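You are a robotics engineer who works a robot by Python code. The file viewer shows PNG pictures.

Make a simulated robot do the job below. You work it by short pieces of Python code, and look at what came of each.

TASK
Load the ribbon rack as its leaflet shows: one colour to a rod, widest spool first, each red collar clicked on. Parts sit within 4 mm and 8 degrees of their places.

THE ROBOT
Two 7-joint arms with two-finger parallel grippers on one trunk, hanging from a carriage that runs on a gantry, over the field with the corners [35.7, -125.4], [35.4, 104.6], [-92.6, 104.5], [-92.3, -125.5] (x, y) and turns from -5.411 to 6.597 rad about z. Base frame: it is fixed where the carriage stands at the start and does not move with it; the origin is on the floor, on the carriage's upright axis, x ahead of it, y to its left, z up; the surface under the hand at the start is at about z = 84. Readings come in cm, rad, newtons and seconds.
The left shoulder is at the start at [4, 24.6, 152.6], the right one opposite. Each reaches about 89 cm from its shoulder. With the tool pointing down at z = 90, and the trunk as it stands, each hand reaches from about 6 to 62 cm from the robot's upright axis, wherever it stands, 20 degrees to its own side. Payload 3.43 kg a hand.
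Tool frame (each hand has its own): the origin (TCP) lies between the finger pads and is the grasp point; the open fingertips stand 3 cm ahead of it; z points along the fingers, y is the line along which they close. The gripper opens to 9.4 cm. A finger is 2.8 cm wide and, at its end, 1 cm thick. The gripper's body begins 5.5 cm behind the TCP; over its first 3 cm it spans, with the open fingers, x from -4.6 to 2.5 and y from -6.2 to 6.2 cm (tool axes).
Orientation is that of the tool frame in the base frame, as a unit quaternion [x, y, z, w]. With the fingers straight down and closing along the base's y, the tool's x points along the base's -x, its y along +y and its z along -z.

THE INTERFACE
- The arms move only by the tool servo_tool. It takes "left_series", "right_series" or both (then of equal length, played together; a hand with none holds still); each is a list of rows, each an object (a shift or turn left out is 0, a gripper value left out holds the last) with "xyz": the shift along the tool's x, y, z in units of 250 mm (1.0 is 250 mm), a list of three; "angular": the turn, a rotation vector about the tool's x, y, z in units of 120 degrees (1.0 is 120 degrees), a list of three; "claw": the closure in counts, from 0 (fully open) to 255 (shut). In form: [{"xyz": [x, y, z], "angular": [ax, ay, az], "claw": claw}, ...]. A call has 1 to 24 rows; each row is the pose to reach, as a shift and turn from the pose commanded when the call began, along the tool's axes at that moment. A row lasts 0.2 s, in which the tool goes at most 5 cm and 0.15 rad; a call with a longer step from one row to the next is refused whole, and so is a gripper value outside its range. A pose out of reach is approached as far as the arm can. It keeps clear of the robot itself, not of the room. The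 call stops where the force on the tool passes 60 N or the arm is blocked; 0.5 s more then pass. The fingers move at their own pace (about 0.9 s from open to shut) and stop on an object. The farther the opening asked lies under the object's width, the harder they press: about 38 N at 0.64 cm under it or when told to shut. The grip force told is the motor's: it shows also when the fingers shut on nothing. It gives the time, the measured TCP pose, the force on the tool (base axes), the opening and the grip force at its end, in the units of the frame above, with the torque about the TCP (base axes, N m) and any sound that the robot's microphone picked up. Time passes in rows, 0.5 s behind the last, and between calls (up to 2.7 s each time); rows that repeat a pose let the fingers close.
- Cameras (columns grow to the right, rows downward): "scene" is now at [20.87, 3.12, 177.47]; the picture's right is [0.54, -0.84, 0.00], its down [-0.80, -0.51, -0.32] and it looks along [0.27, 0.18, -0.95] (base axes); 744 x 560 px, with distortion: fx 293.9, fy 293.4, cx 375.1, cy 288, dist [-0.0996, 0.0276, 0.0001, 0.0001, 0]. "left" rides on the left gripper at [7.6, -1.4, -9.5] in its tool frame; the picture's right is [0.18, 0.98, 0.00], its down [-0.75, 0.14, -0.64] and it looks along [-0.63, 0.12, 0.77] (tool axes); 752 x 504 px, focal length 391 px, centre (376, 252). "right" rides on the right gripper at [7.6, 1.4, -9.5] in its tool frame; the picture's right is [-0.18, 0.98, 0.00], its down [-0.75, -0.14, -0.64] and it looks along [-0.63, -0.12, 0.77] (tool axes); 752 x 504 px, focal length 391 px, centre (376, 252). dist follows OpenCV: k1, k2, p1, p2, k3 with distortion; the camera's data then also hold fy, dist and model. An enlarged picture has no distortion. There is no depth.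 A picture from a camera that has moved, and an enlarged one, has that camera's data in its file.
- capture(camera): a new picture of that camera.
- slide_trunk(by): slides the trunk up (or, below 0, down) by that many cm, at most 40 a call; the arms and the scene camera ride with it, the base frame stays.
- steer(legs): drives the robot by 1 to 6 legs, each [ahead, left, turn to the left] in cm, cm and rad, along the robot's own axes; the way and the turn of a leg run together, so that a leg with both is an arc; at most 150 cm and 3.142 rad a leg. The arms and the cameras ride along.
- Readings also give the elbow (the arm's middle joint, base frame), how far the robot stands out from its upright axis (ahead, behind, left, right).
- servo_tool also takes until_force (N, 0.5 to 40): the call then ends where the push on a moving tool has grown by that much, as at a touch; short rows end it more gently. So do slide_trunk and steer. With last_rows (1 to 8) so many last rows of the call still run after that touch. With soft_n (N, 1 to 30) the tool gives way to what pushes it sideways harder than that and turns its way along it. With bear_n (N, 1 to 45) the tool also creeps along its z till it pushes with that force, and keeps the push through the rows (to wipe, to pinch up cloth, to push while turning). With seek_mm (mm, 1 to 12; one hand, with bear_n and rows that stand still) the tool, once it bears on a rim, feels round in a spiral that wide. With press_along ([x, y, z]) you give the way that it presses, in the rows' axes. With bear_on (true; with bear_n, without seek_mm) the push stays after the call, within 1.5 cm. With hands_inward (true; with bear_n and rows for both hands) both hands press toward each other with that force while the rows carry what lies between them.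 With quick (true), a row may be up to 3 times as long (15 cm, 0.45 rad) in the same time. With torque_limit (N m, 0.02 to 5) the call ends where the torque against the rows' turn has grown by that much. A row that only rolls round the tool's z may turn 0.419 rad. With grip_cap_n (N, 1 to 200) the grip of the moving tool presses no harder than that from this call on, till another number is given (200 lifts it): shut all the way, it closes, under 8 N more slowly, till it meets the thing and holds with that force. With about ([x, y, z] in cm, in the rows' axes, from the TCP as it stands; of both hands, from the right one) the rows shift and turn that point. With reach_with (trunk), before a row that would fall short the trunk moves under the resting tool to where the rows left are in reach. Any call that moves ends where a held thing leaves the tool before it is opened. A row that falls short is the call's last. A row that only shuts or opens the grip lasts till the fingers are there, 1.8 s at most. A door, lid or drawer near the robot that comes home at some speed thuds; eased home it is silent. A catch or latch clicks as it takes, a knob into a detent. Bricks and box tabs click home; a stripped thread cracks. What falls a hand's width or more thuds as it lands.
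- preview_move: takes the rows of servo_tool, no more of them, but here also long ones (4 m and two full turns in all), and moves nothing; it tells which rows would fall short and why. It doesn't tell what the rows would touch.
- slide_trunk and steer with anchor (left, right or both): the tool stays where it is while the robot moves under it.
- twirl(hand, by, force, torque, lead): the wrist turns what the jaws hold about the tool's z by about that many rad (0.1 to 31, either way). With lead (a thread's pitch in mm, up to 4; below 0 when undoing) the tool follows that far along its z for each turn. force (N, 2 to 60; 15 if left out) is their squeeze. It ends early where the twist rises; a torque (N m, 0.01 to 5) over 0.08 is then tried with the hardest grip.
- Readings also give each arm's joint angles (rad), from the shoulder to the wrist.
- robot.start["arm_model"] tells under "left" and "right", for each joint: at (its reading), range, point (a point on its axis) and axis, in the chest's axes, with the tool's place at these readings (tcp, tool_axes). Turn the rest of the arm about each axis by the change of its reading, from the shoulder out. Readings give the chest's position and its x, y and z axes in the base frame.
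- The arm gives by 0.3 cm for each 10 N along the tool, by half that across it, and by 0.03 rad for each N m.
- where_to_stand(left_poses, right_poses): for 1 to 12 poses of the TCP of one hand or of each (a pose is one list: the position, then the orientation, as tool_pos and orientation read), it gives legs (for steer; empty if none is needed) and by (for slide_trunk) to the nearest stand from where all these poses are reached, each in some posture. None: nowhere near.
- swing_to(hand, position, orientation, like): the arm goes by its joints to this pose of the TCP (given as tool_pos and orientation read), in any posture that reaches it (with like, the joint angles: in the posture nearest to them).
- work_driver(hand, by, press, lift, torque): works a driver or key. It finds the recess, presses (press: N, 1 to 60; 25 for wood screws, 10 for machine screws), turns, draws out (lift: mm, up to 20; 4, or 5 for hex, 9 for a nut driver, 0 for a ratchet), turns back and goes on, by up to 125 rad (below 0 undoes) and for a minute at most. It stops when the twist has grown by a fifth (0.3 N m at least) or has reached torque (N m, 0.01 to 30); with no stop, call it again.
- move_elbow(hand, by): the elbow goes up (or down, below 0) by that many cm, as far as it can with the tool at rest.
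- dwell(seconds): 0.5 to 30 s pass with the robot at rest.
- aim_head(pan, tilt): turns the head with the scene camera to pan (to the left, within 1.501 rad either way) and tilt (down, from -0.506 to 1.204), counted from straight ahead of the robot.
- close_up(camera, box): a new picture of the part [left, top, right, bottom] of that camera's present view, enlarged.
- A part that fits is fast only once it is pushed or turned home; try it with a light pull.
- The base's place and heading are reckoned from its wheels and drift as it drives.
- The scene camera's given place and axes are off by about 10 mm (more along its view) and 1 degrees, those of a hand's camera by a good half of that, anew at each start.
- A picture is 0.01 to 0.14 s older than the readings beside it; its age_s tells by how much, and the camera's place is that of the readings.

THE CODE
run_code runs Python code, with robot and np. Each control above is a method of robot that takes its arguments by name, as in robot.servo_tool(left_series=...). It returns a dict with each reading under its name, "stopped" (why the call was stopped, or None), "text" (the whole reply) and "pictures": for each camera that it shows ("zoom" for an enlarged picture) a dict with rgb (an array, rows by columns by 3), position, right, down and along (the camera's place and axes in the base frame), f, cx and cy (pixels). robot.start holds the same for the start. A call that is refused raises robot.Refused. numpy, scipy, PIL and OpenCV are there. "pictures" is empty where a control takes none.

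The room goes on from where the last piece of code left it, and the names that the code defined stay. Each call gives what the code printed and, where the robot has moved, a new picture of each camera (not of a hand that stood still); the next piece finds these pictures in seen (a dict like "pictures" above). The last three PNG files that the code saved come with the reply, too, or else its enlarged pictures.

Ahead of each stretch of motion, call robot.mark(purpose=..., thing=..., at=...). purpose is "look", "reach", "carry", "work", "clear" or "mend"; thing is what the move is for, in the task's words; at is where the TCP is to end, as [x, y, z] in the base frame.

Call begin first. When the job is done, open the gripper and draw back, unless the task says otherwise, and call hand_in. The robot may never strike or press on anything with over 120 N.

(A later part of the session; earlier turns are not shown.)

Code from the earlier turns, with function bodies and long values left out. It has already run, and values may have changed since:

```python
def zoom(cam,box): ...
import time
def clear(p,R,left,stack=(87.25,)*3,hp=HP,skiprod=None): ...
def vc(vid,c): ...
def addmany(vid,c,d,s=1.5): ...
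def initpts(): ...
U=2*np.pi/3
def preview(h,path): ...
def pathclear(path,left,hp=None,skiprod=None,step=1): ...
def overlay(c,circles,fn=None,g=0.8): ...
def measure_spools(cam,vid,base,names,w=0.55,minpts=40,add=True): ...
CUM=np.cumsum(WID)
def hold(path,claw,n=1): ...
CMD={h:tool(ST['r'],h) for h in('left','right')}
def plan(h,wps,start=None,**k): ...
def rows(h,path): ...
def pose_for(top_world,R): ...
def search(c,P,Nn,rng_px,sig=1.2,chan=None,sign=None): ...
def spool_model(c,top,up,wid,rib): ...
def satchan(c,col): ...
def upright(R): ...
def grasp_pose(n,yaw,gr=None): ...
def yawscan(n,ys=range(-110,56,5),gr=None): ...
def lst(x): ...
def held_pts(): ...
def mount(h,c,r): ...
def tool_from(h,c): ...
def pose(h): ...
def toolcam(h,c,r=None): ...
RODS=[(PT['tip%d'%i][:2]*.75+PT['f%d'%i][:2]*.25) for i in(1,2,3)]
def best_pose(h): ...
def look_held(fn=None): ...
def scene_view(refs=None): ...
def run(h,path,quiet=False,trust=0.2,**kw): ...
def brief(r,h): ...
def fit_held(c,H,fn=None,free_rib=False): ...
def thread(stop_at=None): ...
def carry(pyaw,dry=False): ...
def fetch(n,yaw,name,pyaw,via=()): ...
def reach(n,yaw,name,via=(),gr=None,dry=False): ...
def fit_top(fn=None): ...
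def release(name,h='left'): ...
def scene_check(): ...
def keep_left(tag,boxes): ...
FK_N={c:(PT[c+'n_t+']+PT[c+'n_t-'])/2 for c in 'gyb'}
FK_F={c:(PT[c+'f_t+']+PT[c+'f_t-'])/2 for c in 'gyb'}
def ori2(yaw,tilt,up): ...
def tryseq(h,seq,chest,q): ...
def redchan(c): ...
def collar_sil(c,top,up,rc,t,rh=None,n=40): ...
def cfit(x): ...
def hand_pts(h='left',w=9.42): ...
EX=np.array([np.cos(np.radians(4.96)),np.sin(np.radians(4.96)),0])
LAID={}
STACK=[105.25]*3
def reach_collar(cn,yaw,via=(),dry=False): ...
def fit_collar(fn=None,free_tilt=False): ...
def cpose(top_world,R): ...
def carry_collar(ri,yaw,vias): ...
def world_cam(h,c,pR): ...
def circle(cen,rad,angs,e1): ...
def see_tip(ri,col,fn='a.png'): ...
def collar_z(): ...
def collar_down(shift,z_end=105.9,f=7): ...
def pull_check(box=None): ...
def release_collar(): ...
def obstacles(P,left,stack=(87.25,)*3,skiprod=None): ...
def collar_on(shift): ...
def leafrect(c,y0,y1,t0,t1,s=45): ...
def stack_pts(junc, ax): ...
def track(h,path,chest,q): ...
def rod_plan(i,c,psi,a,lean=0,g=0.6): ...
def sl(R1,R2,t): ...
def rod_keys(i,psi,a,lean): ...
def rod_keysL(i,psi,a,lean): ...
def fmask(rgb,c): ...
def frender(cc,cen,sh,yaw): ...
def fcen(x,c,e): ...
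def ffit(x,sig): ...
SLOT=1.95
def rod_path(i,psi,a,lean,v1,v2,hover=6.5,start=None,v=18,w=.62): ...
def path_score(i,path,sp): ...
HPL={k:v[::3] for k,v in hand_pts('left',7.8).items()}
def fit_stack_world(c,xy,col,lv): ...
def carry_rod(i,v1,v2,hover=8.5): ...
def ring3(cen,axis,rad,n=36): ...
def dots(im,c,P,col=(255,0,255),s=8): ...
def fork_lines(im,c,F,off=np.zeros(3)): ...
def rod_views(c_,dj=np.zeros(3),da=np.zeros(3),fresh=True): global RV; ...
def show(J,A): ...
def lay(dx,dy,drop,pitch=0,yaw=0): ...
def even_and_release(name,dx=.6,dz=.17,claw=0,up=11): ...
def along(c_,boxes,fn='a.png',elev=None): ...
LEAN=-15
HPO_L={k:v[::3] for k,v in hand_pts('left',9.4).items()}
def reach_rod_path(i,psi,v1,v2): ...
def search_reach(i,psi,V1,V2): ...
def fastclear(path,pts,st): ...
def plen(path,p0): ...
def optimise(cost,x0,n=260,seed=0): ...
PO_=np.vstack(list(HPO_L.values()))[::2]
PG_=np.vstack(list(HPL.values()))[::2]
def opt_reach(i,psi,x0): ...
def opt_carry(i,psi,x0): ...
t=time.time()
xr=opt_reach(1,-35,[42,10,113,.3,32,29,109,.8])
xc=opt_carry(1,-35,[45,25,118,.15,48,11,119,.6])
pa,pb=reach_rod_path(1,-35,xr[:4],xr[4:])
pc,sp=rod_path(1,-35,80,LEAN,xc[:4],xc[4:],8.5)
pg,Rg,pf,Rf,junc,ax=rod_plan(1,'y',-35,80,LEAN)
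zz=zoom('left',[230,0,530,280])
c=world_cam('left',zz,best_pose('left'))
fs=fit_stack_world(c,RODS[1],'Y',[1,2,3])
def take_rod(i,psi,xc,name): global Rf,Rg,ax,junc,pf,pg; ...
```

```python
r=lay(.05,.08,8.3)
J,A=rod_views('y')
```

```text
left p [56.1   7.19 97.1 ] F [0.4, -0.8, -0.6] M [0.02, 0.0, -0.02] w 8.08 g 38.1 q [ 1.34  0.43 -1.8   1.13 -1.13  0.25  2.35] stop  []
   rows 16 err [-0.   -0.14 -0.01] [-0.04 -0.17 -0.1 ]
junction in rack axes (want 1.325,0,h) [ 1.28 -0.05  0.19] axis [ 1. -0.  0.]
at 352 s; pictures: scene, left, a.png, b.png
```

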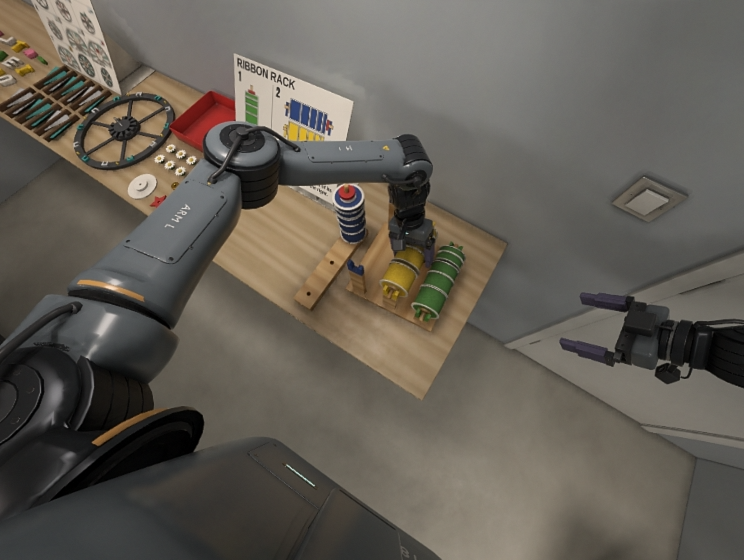

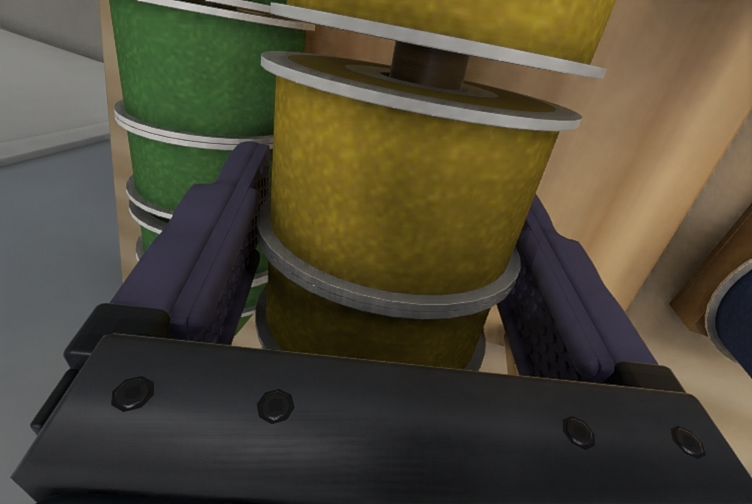

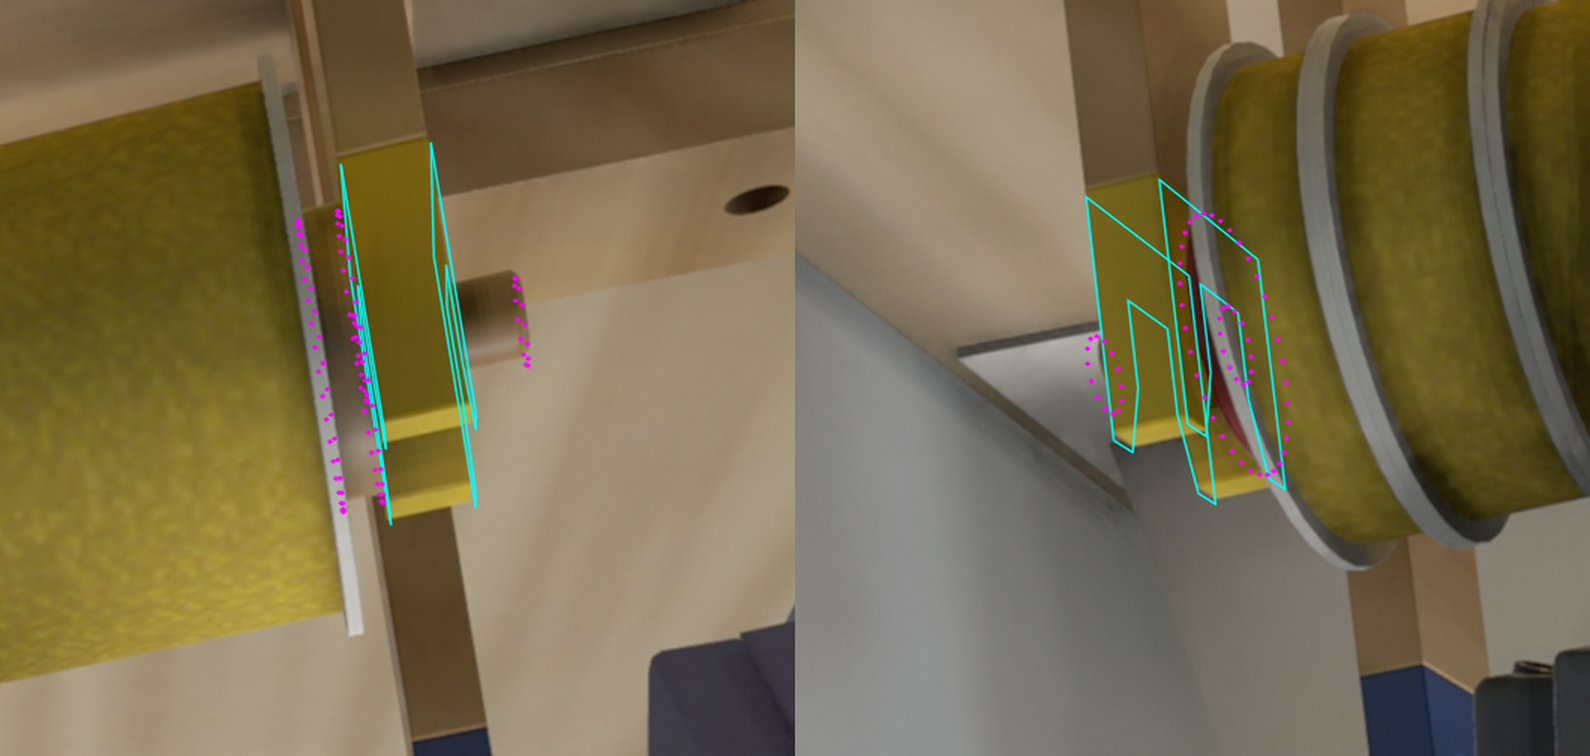

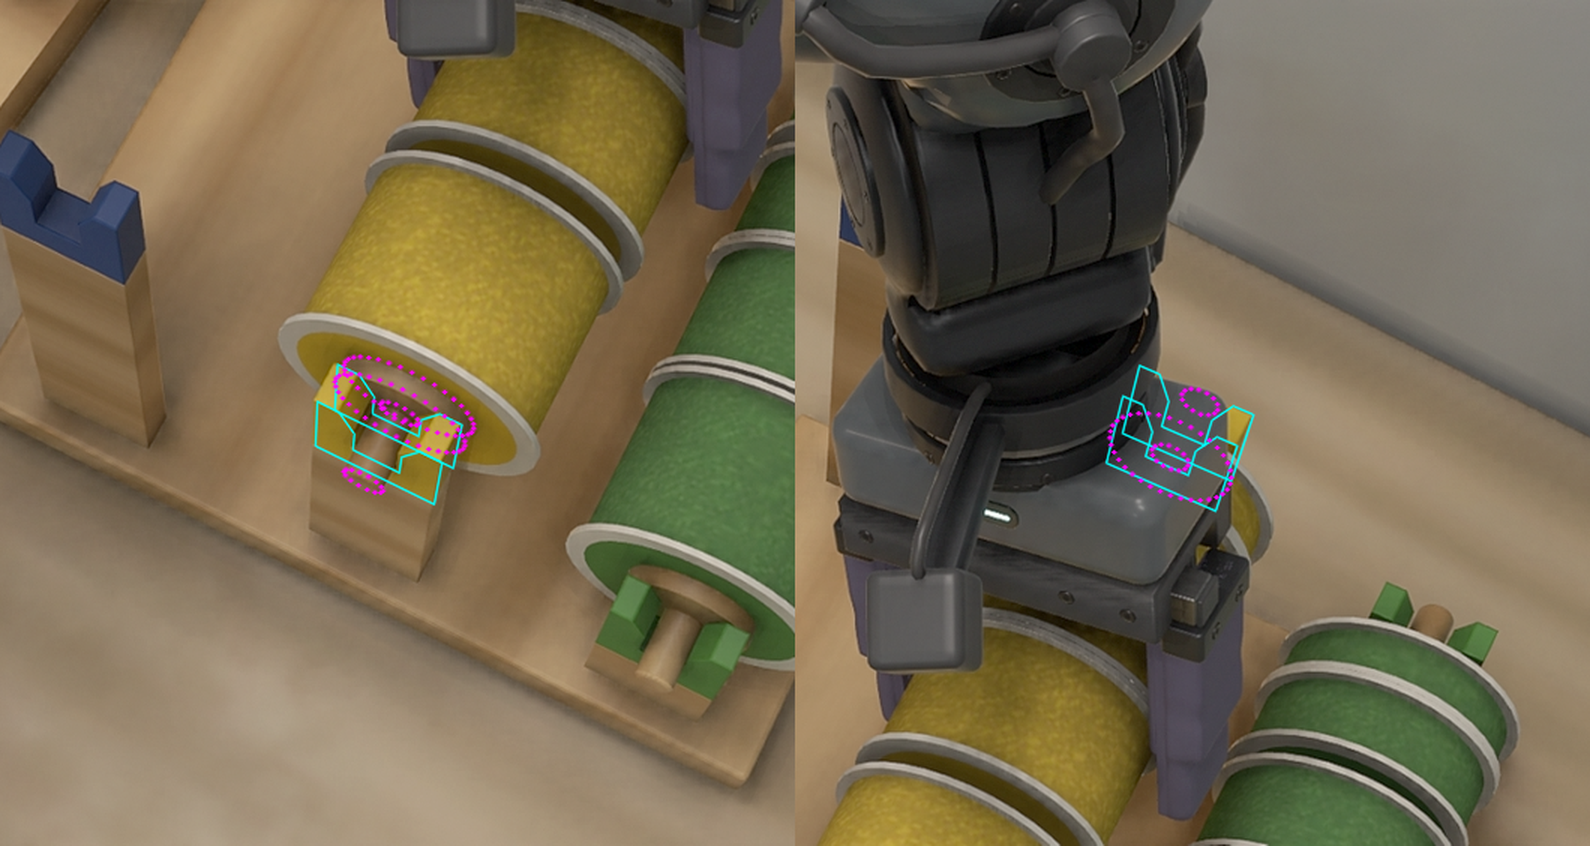

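```python
r=even_and_release('yellow rod',dx=.45,dz=.2)
LAID['y']=(FK_N['y']+FK_F['y'])/2-[0,0,SLOT+.19]
along('y',None)
for psi in(-20,-30,-40,-50):
    pg,Rg,pf,Rf,junc,ax=rod_plan(2,'b',psi,80,LEAN);print(psi,clear(pg,Rg,[],[None]*3,hand_pts('left',9.4))[:2])
print(clear(pf,Rf,[],[None]*3,hand_pts('left',9.4))[:2])
xr=opt_reach(2,-35,[48,14,112,.4,44,26,106,.8]);xc=opt_carry(2,-35,[55,26,115,.3,54,20,116,.7])
pa,pb=reach_rod_path(2,-35,xr[:4],xr[4:]);pc,sp=rod_path(2,-35,80,LEAN,xc[:4],xc[4:],8.5);pg,Rg,pf,Rf,junc,ax=rod_plan(2,'b',-35,80,LEAN)
print(robot.preview_move(left_series=rows('left',pa[2::2]+pb[-1:]+pc[3::2]+[(pf,Rf,0)]))['text'])
```

```text
left p [55.56  7.37 96.99] F [-0.2, -0.9, 0.2] M [-0.05, 0.02, -0.02] w 8.08 g 37.5 q [ 1.34  0.44 -1.79  1.16 -1.13  0.24  2.36] stop  []
   rows 4 err [-0.1   0.08  0.08] [-0.03 -0.04 -0.  ]
left p [ 57.46  10.03 107.4 ] F [-0.2, -0.4, 0.2] M [-0.03, 0.03, -0.01] w 9.39 g 0.0 q [ 1.54  0.52 -1.8   1.25 -1.25  0.35  2.38] stop  []
   rows 8 err [ 0.15 -0.22  0.02] [-0.03 -0.04 -0.  ]
[(np.float64(-10.26), '+'), (np.float64(-9.74), '+'), (np.float64(-9.5), '-'), (np.float64(-4.34), '+'), (np.float64(-4.1), '-'), (np.float64(-3.72), '+'), (np.float64(-3.5), '-'), (np.float64(0.46), '+'), (np.float64(0.92), '-'), (np.float64(3.88), '+'), (np.float64(4.12), '-'), (np.float64(4.44), '+'), (np.float64(4.62), '+'), (np.float64(4.84), '-'), (np.float64(6.9), '+'), (np.float64(7.02), '+'), (np.float64(7.44), '-'), (np.float64(8.8), '+'), (np.float64(8.92), '+'), (np.float64(9.14), '-'), (np.float64(10.88), '+')]
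leaflet [-9.55 -3.95 -3.75  0.65  0.85  4.25  4.45  7.05  7.25  9.15]
-20 [(1.7, 'cam', 'stand'), (6.8, 'finger', 'fork_bf')]
-30 [(2.1, 'cam', 'stand'), (7.5, 'finger', 'leaf')]
-40 [(2.9, 'cam', 'stand'), (7.3, 'finger', 'leaf')]
-50 [(4.2, 'cam', 'stand'), (7.1, 'finger', 'leaf')]
[(1.7, 'finger', 'laid_y'), (4.2, 'body', 'fork_bf')]
reach [ 47.8   16.66 109.11   0.44  43.79  25.58 107.87   0.61] 16 9 (2.6, 'finger', 'fork_bn', 8) 32.80064488830415
carry [ 56.4   25.68 105.31   0.25  56.86  19.57 111.37   0.9 ] 20 (2.6, 'rod', 'fork_bn', 15) 19.69996359935618
every row is in reach
at 355 s; pictures: scene, left, a.png
```

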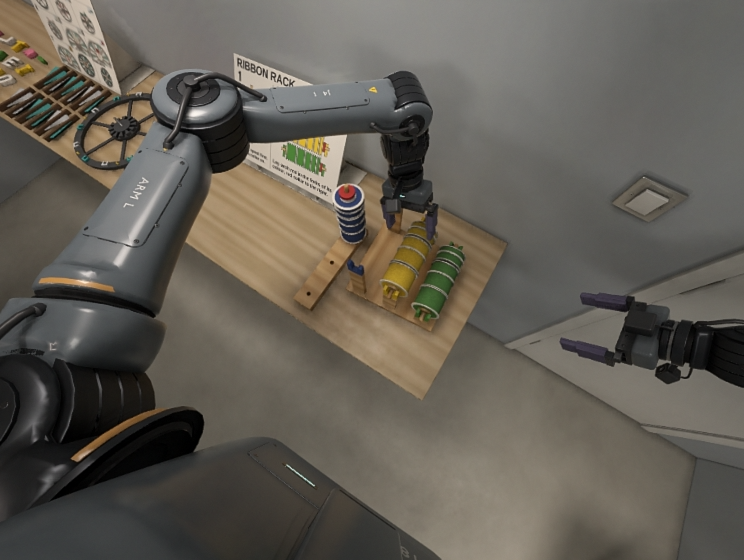

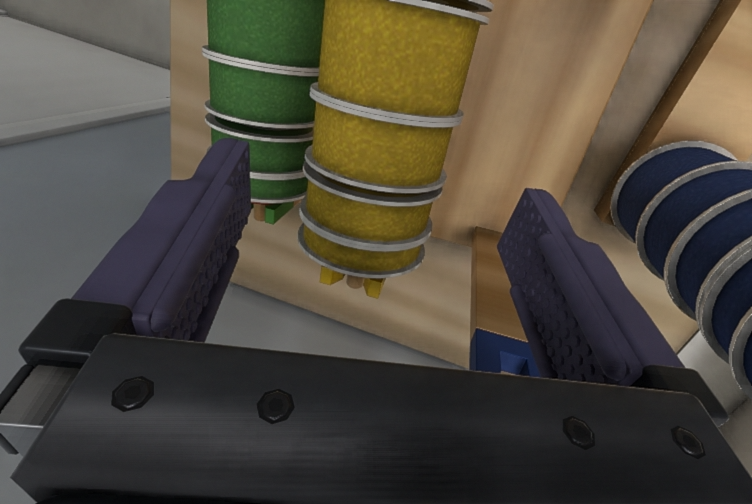

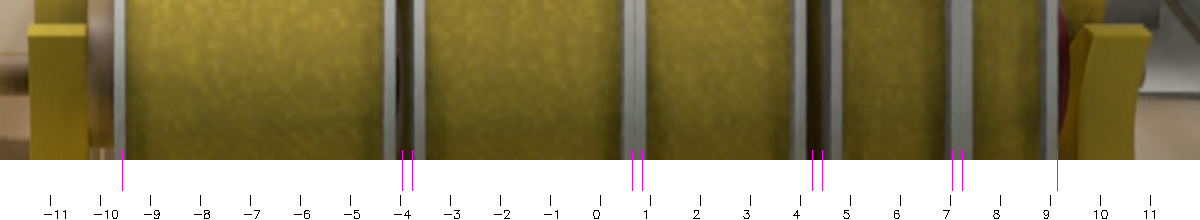

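```python
xc=np.array([56.3,25.8,108.5,.2,56.5,19.5,113,.88])
pc,sp=rod_path(2,-35,80,LEAN,xc[:4],xc[4:],8.5,v=17,w=.58);print(len(pc),path_score(2,pc,sp))
print([(p+R.apply(junc+ax*-13.75)-np.r_[RODS[2],86.7]).round(1) for p,R,_ in pc[:9]])
robot.mark(purpose='reach',thing='blue rod',at=lst(pg))
r=run('left',pa)
zz=zoom('left',[230,0,530,280]);c=world_cam('left',zz,best_pose('left'))
fs=fit_stack_world(c,RODS[2],'B',[1,2,3]);print(fs)
```

```text
21 (2.6, 'rod', 'fork_bn', 20)
[array([-0. , -0. , -3.1]), array([-0. , -0. , -2.7]), array([-0. , -0. , -1.8]), array([-0. , -0. , -0.4]), array([-0.2, -0. ,  1.5]), array([-1. , -0.2,  3.5]), array([-2.4, -0.6,  5.5]), array([-3.8, -1. ,  7.5]), array([-5.3, -1.5,  9. ])]
left p [48.17 32.74 99.02] F [-0.8, -0.5, -0.1] M [0.01, 0.0, 0.01] w 9.39 g 0.0 q [ 0.84  1.21 -2.08  1.45  0.97  0.36  1.38] stop  []
   rows 16 err [-0.17 -0.05 -0.08] [-0.03  0.23 -0.21]
[(1, array([0.35, 0.02]), 28), (2, array([-0.42,  0.16]), 24), (3, array([0.34, 0.08]), 18)]
at 359 s; pictures: scene, left, 592_zoom.png
```

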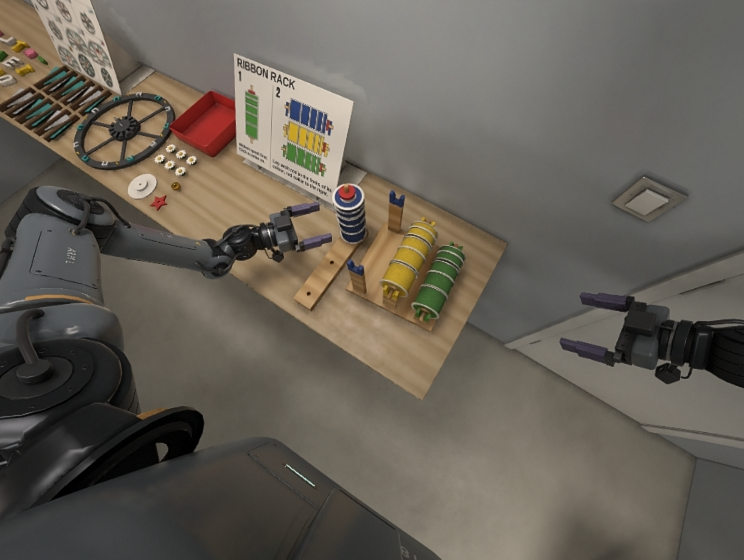

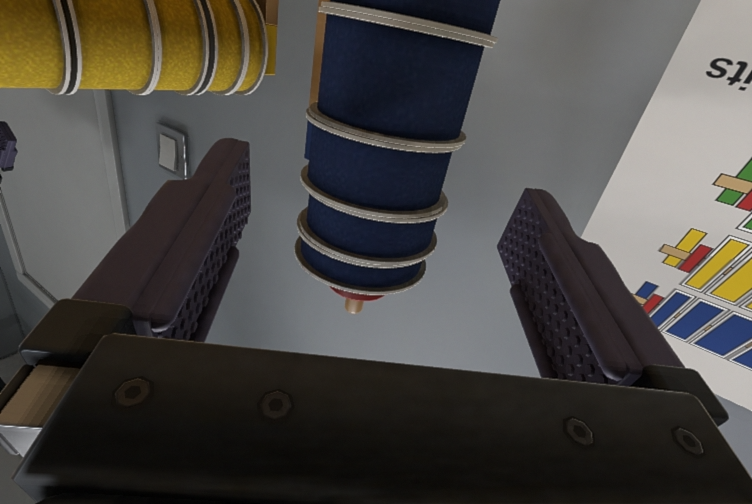

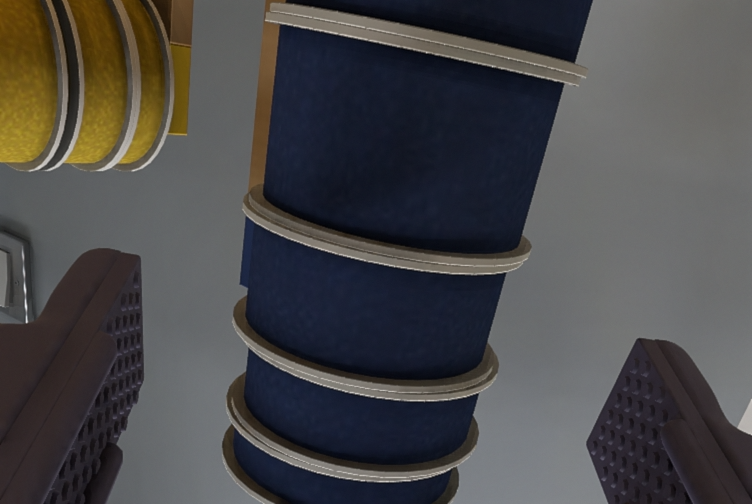

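```python
RODS[2]=RODS[2]+[.2,.06]
r=take_rod(2,-35,xc,'blue rod')
J,A=rod_views('b')
```

```text
(0.7, 'finger', 'stack2', 5)
left p [56.34 27.53 97.81] F [-0.1, 0.0, 0.6] M [-0.05, 0.01, 0.02] w 8.14 g 37.9 q [ 0.89  1.02 -2.02  1.3   0.87  0.27  1.41] stop  []
   rows 11 err [0.02 0.13 0.21] [ 0.19 -0.19 -0.04]
21 (2.6, 'rod', 'fork_bn', 20)
left p [ 55.28  16.66 110.64] F [0.7, 0.7, -3.0] M [0.06, -0.04, 0.02] w 8.14 g 37.9 q [ 1.7   0.69 -1.95  1.42 -1.22  0.45  2.39] stop  []
   rows 21 err [ 0.04 -0.05 -0.24] [0.08 0.18 0.16]
junction in rack axes (want 1.325,0,h) [ 1.34 -0.1   8.18] axis [ 1.  0. -0.]
at 367 s; pictures: scene, left, a.png, b.png
```

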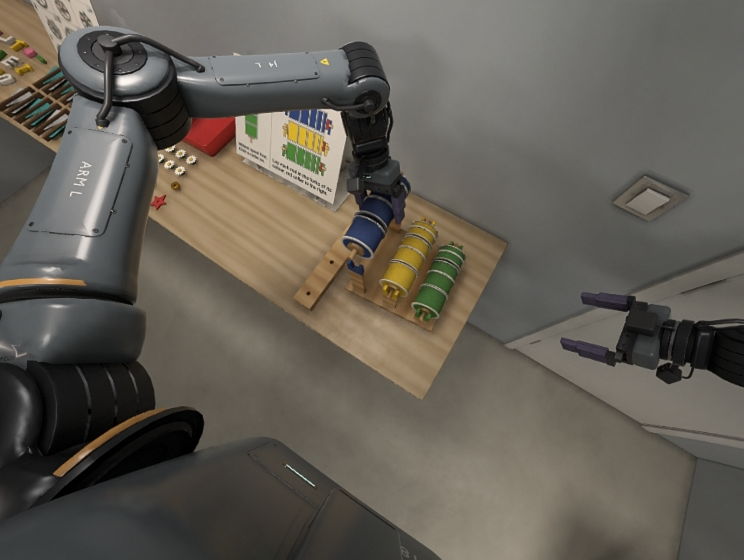

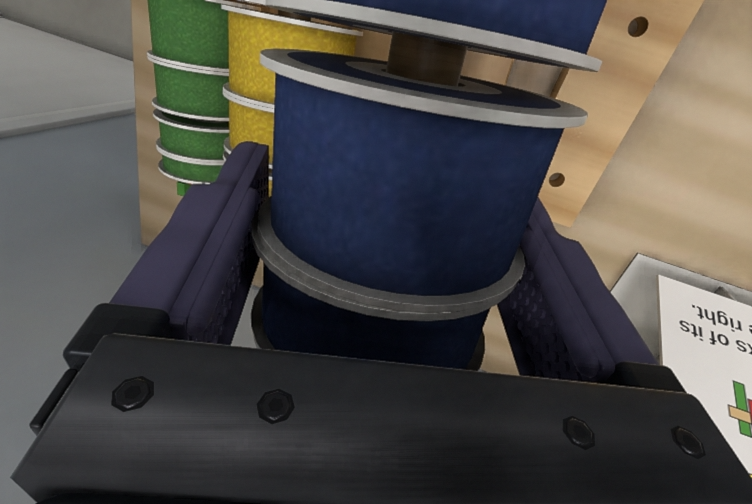

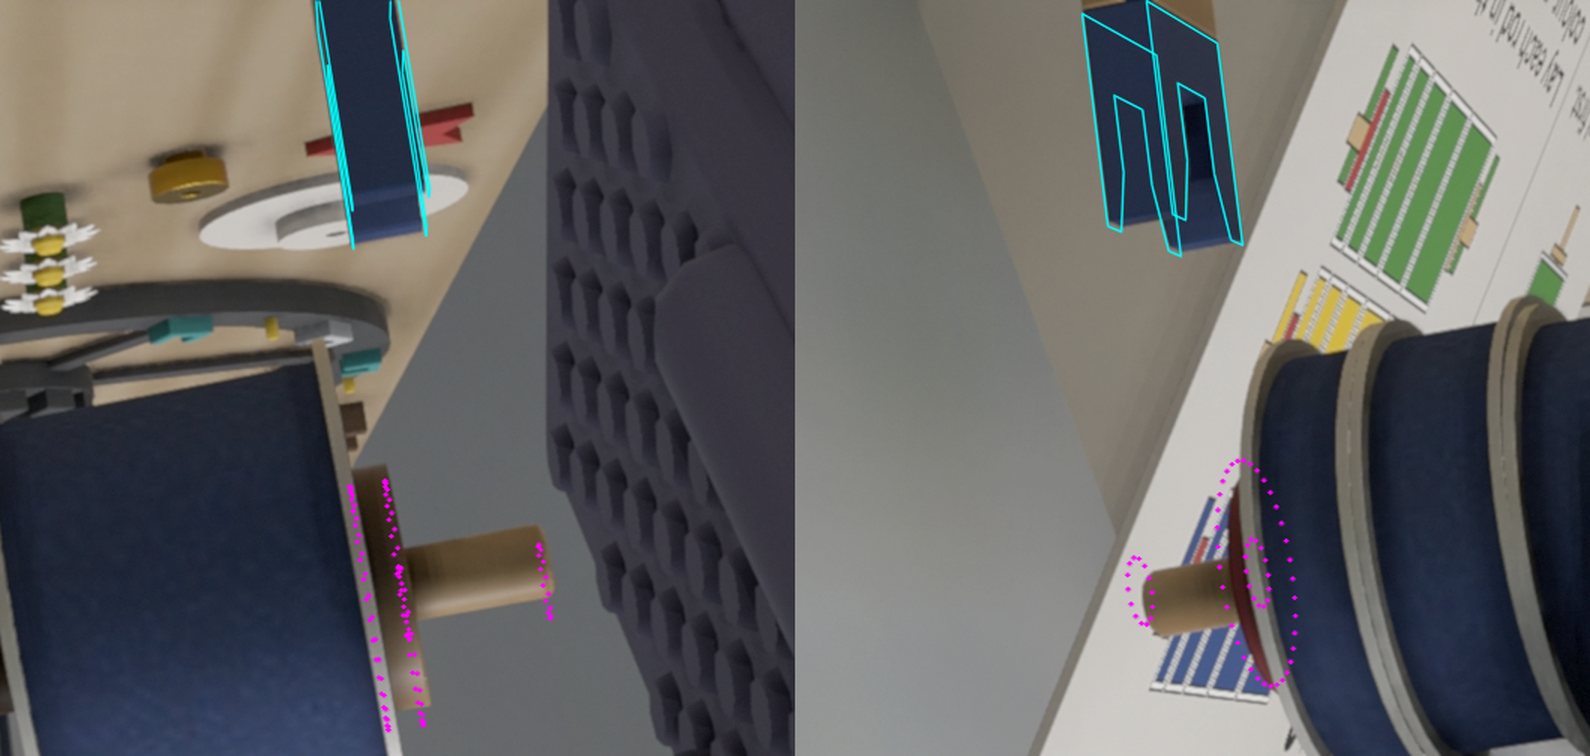

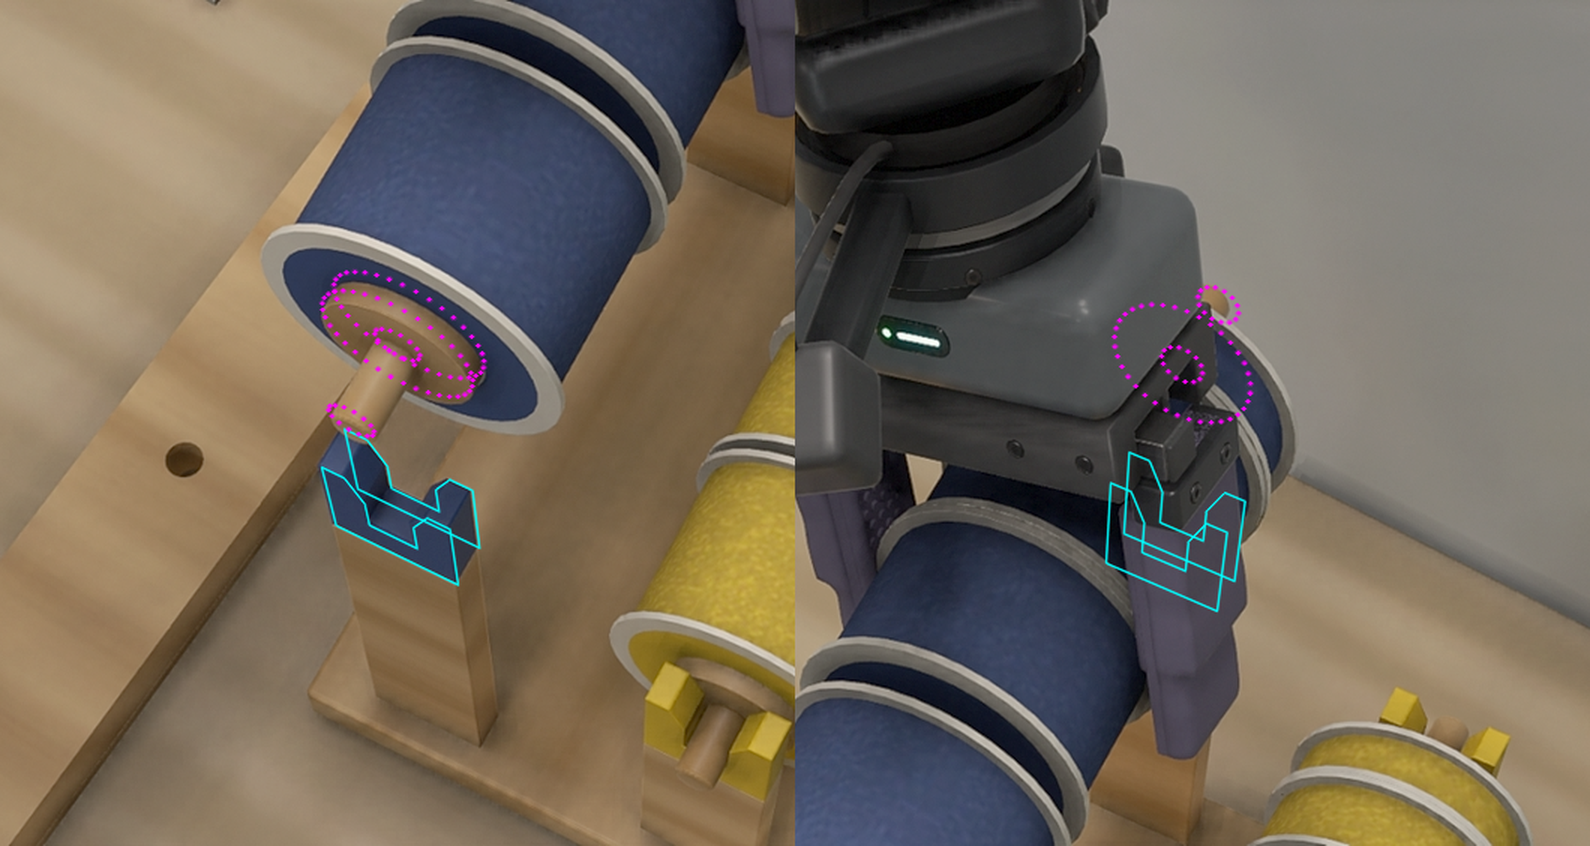

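```python
r=lay(.15,.1,8.3,pitch=-.9)
J,A=rod_views('b')
```

```text
left p [ 55.35  16.85 102.61] F [-0.8, -0.4, -0.8] M [0.02, -0.01, -0.02] w 8.14 g 38.2 q [ 1.55  0.63 -1.99  1.29 -1.1   0.42  2.33] stop  []
   rows 16 err [-0.05  0.03  0.08] [ 0.13 -0.3   0.07]
junction in rack axes (want 1.325,0,h) [1.45 0.1  0.1 ] axis [ 1.    0.   -0.01]
at 371 s; pictures: scene, left, a.png, b.png
```

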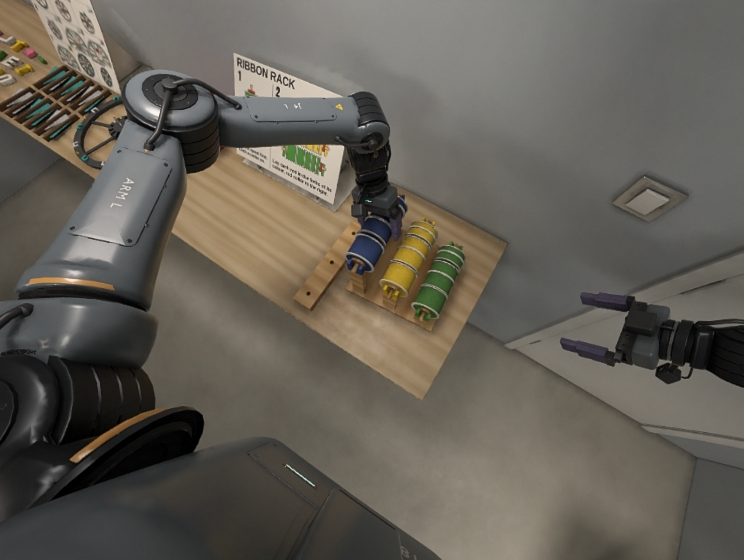

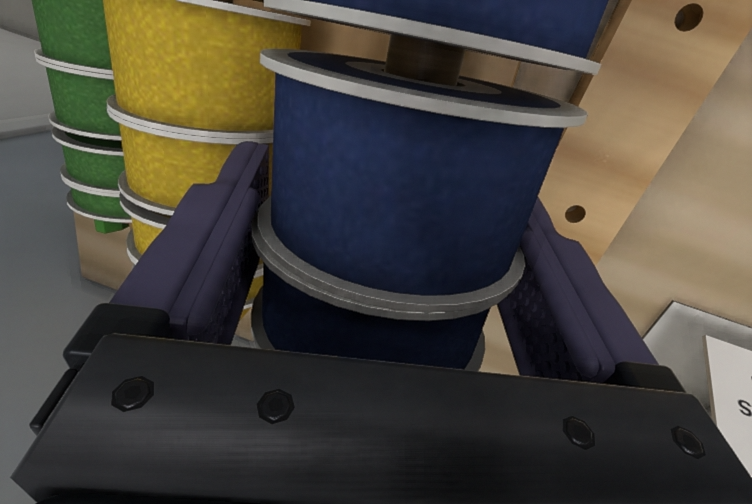

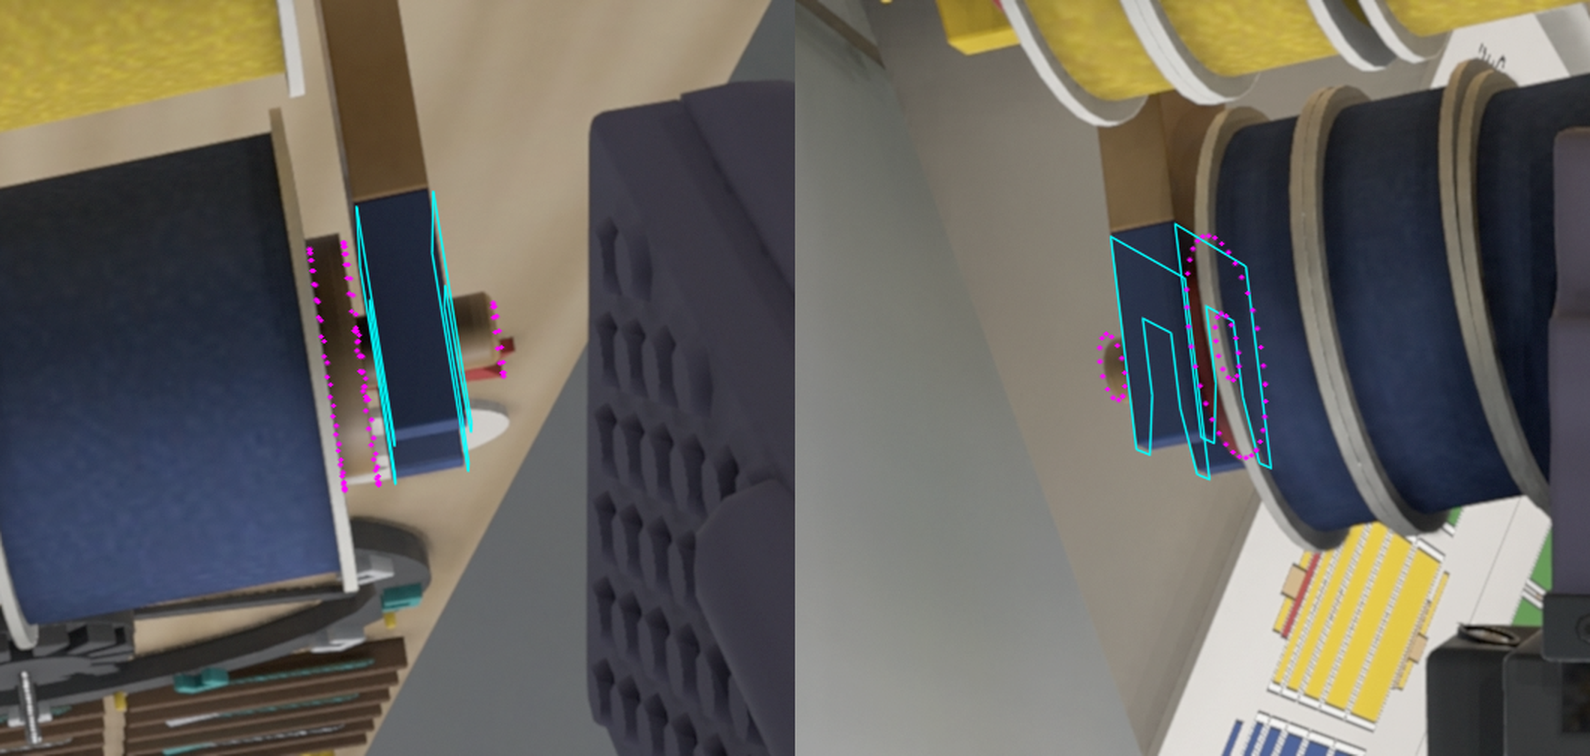

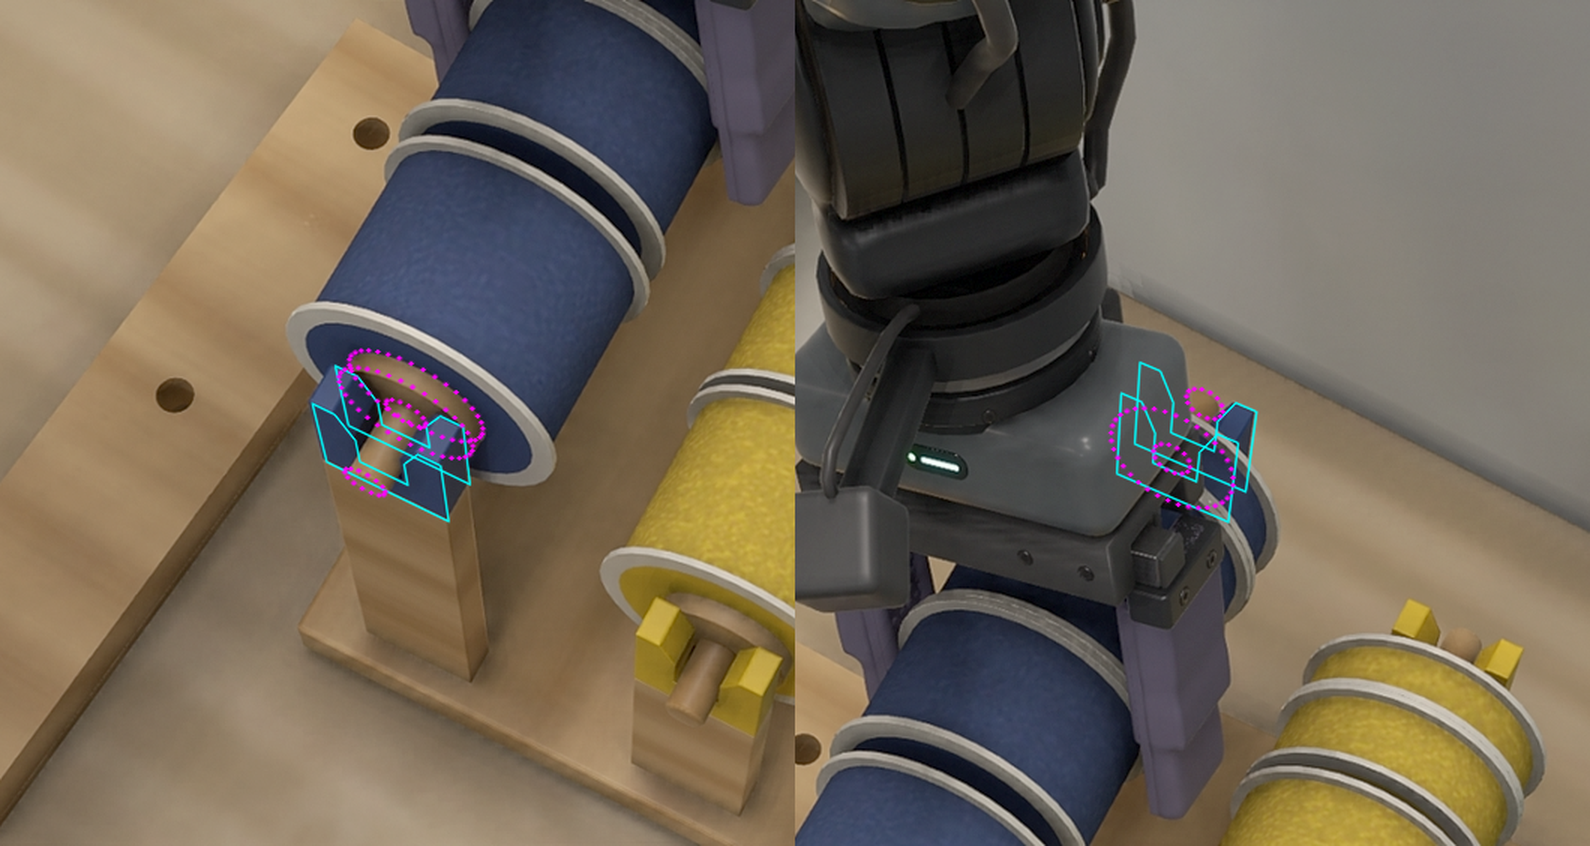

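```python
LAID['b']=(FK_N['b']+FK_F['b'])/2-[0,0,SLOT+.19]
o=along('b',None)
```

```text
[(np.float64(-11.42), '-'), (np.float64(-9.48), '+'), (np.float64(-9.24), '-'), (np.float64(-4.1), '+'), (np.float64(-3.84), '-'), (np.float64(-3.08), '+'), (np.float64(-2.98), '+'), (np.float64(-2.76), '-'), (np.float64(0.22), '+'), (np.float64(0.3), '+'), (np.float64(3.3), '-'), (np.float64(4.62), '+'), (np.float64(4.88), '+'), (np.float64(5.08), '-'), (np.float64(7.14), '+'), (np.float64(7.24), '+'), (np.float64(7.68), '-'), (np.float64(9.04), '+'), (np.float64(9.16), '+'), (np.float64(9.38), '-'), (np.float64(10.84), '+'), (np.float64(11.26), '+')]
leaflet [-9.55 -3.95 -3.75  0.65  0.85  4.25  4.45  7.05  7.25  9.15]
at 371 s; pictures: a.png
```

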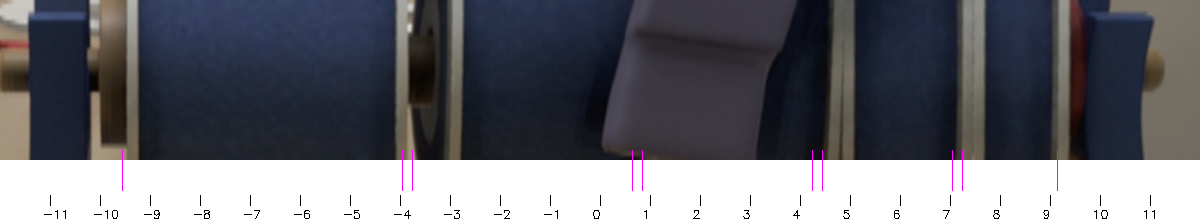

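```python
p,R=CMD['left'];dx,dz=.68,.15;q=p-EX*dx-[0,0,dz]
robot.mark(purpose='work',thing='blue rod',at=lst(q))
r=run('left',plan('left',[(p-[0,0,dz],R,75,1),(q,R,75,1.2)],blend=1),trust=0)
o=along('b',None)
```

```text
left p [ 54.64  16.82 102.44] F [1.4, -1.2, -0.1] M [0.0, -0.02, 0.03] w 8.14 g 38.4 q [ 1.55  0.65 -1.98  1.33 -1.1   0.39  2.35] stop  []
   rows 5 err [-0.08  0.06  0.06] [ 0.13 -0.3   0.07]
[(np.float64(-11.42), '-'), (np.float64(-9.5), '+'), (np.float64(-9.26), '-'), (np.float64(-4.12), '+'), (np.float64(-3.88), '-'), (np.float64(-3.76), '+'), (np.float64(-3.54), '-'), (np.float64(-0.52), '+'), (np.float64(2.52), '-'), (np.float64(3.84), '+'), (np.float64(4.06), '-'), (np.float64(4.66), '+'), (np.float64(4.82), '+'), (np.float64(5.04), '-'), (np.float64(7.12), '+'), (np.float64(7.2), '+'), (np.float64(7.66), '-'), (np.float64(9.02), '+'), (np.float64(9.12), '+'), (np.float64(9.34), '-'), (np.float64(10.84), '+'), (np.float64(11.24), '+')]
leaflet [-9.55 -3.95 -3.75  0.65  0.85  4.25  4.45  7.05  7.25  9.15]
at 372 s; pictures: scene, left, a.png
```

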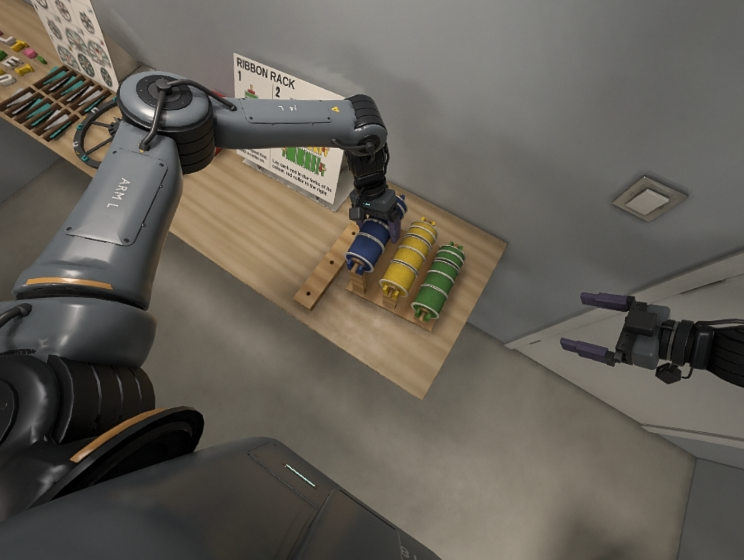

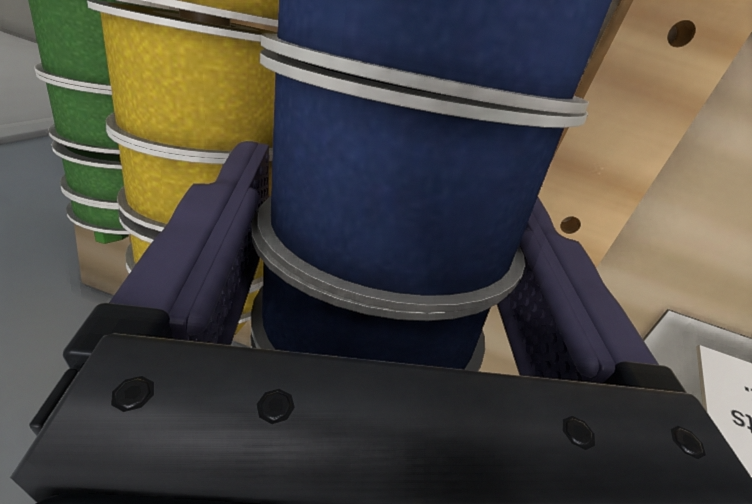

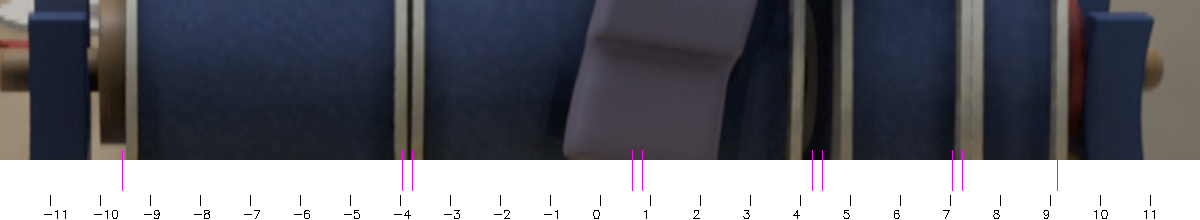

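```python
p,R=CMD['left'];q1=p-EX*.30;q2=q1+EX*.38
robot.mark(purpose='work',thing='blue rod',at=lst(q2))
rows=plan('left',[(q1,R,75,1.0)],blend=1)
print(len(rows))
r=run('left',[(p-EX*.15,R,75),(q1,R,75),(q1,R,75),(q1+EX*.19,R,75),(q2,R,75)],trust=0)
o=along('b',None)
```

```text
3
Traceback (most recent call last):
  File "code105", line 5, in <module>
    r=run('left',[(p-EX*.15,R,75),(q1,R,75),(q1,R,75),(q1+EX*.19,R,75),(q2,R,75)],trust=0)
  File "code42", line 5, in run
    r=robot.servo_tool(**{h+'_series':rows(h,part)},**kw);ST['r']=r;CLAW[h]=int(round(part[-1][2]))
                                      ~~~~^^^^^^^^
TypeError: 'list' object is not callable
at 372 s; pictures: none, as the robot has not moved
```

```python
def rows(h,path):
    p0,R0=CMD[h]
    return [dict(xyz=[float(x) for x in R0.inv().apply(p-p0)/25],angular=[float(x) for x in (R0.inv()*R).as_rotvec()/U],claw=int(round(c))) for p,R,c in path]
p,R=CMD['left'];q1=p-EX*.30;q2=q1+EX*.38
pa=[(p-EX*.15,R,75),(q1,R,75),(q1,R,75),(q1+EX*.19,R,75),(q2,R,75)]
chk=rows('left',pa);print(U,[np.round(np.array(x['xyz'])*25,2) for x in chk])
assert max(np.linalg.norm(x['xyz'])*25 for x in chk)<.4
robot.mark(purpose='work',thing='blue rod',at=lst(q2))
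r=run('left',pa,trust=0)
o=along('b',None)
```

```text
2.0943951023931953 [array([0.15, 0.  , 0.03]), array([0.29, 0.  , 0.06]), array([0.29, 0.  , 0.06]), array([0.11, 0.  , 0.02]), array([-0.08, -0.  , -0.02])]
left p [ 54.8   16.94 102.52] F [-0.2, -0.6, 0.5] M [0.0, -0.01, -0.01] w 8.14 g 38.4 q [ 1.55  0.65 -1.98  1.32 -1.1   0.4   2.34] stop  []
   rows 5 err [-0.    0.18  0.14] [ 0.13 -0.3   0.07]
[(np.float64(-11.4), '-'), (np.float64(-10.28), '+'), (np.float64(-9.7), '+'), (np.float64(-9.48), '-'), (np.float64(-4.32), '+'), (np.float64(-4.08), '-'), (np.float64(-3.92), '+'), (np.float64(-3.62), '+'), (np.float64(-3.38), '-'), (np.float64(-0.4), '+'), (np.float64(-0.3), '+'), (np.float64(2.66), '-'), (np.float64(3.98), '+'), (np.float64(4.2), '-'), (np.float64(4.44), '+'), (np.float64(4.6), '+'), (np.float64(4.82), '-'), (np.float64(6.9), '+'), (np.float64(6.98), '+'), (np.float64(7.42), '-'), (np.float64(8.78), '+'), (np.float64(8.9), '+'), (np.float64(9.12), '-'), (np.float64(10.84), '+'), (np.float64(11.04), '+')]
leaflet [-9.55 -3.95 -3.75  0.65  0.85  4.25  4.45  7.05  7.25  9.15]
at 374 s; pictures: scene, a.png
```

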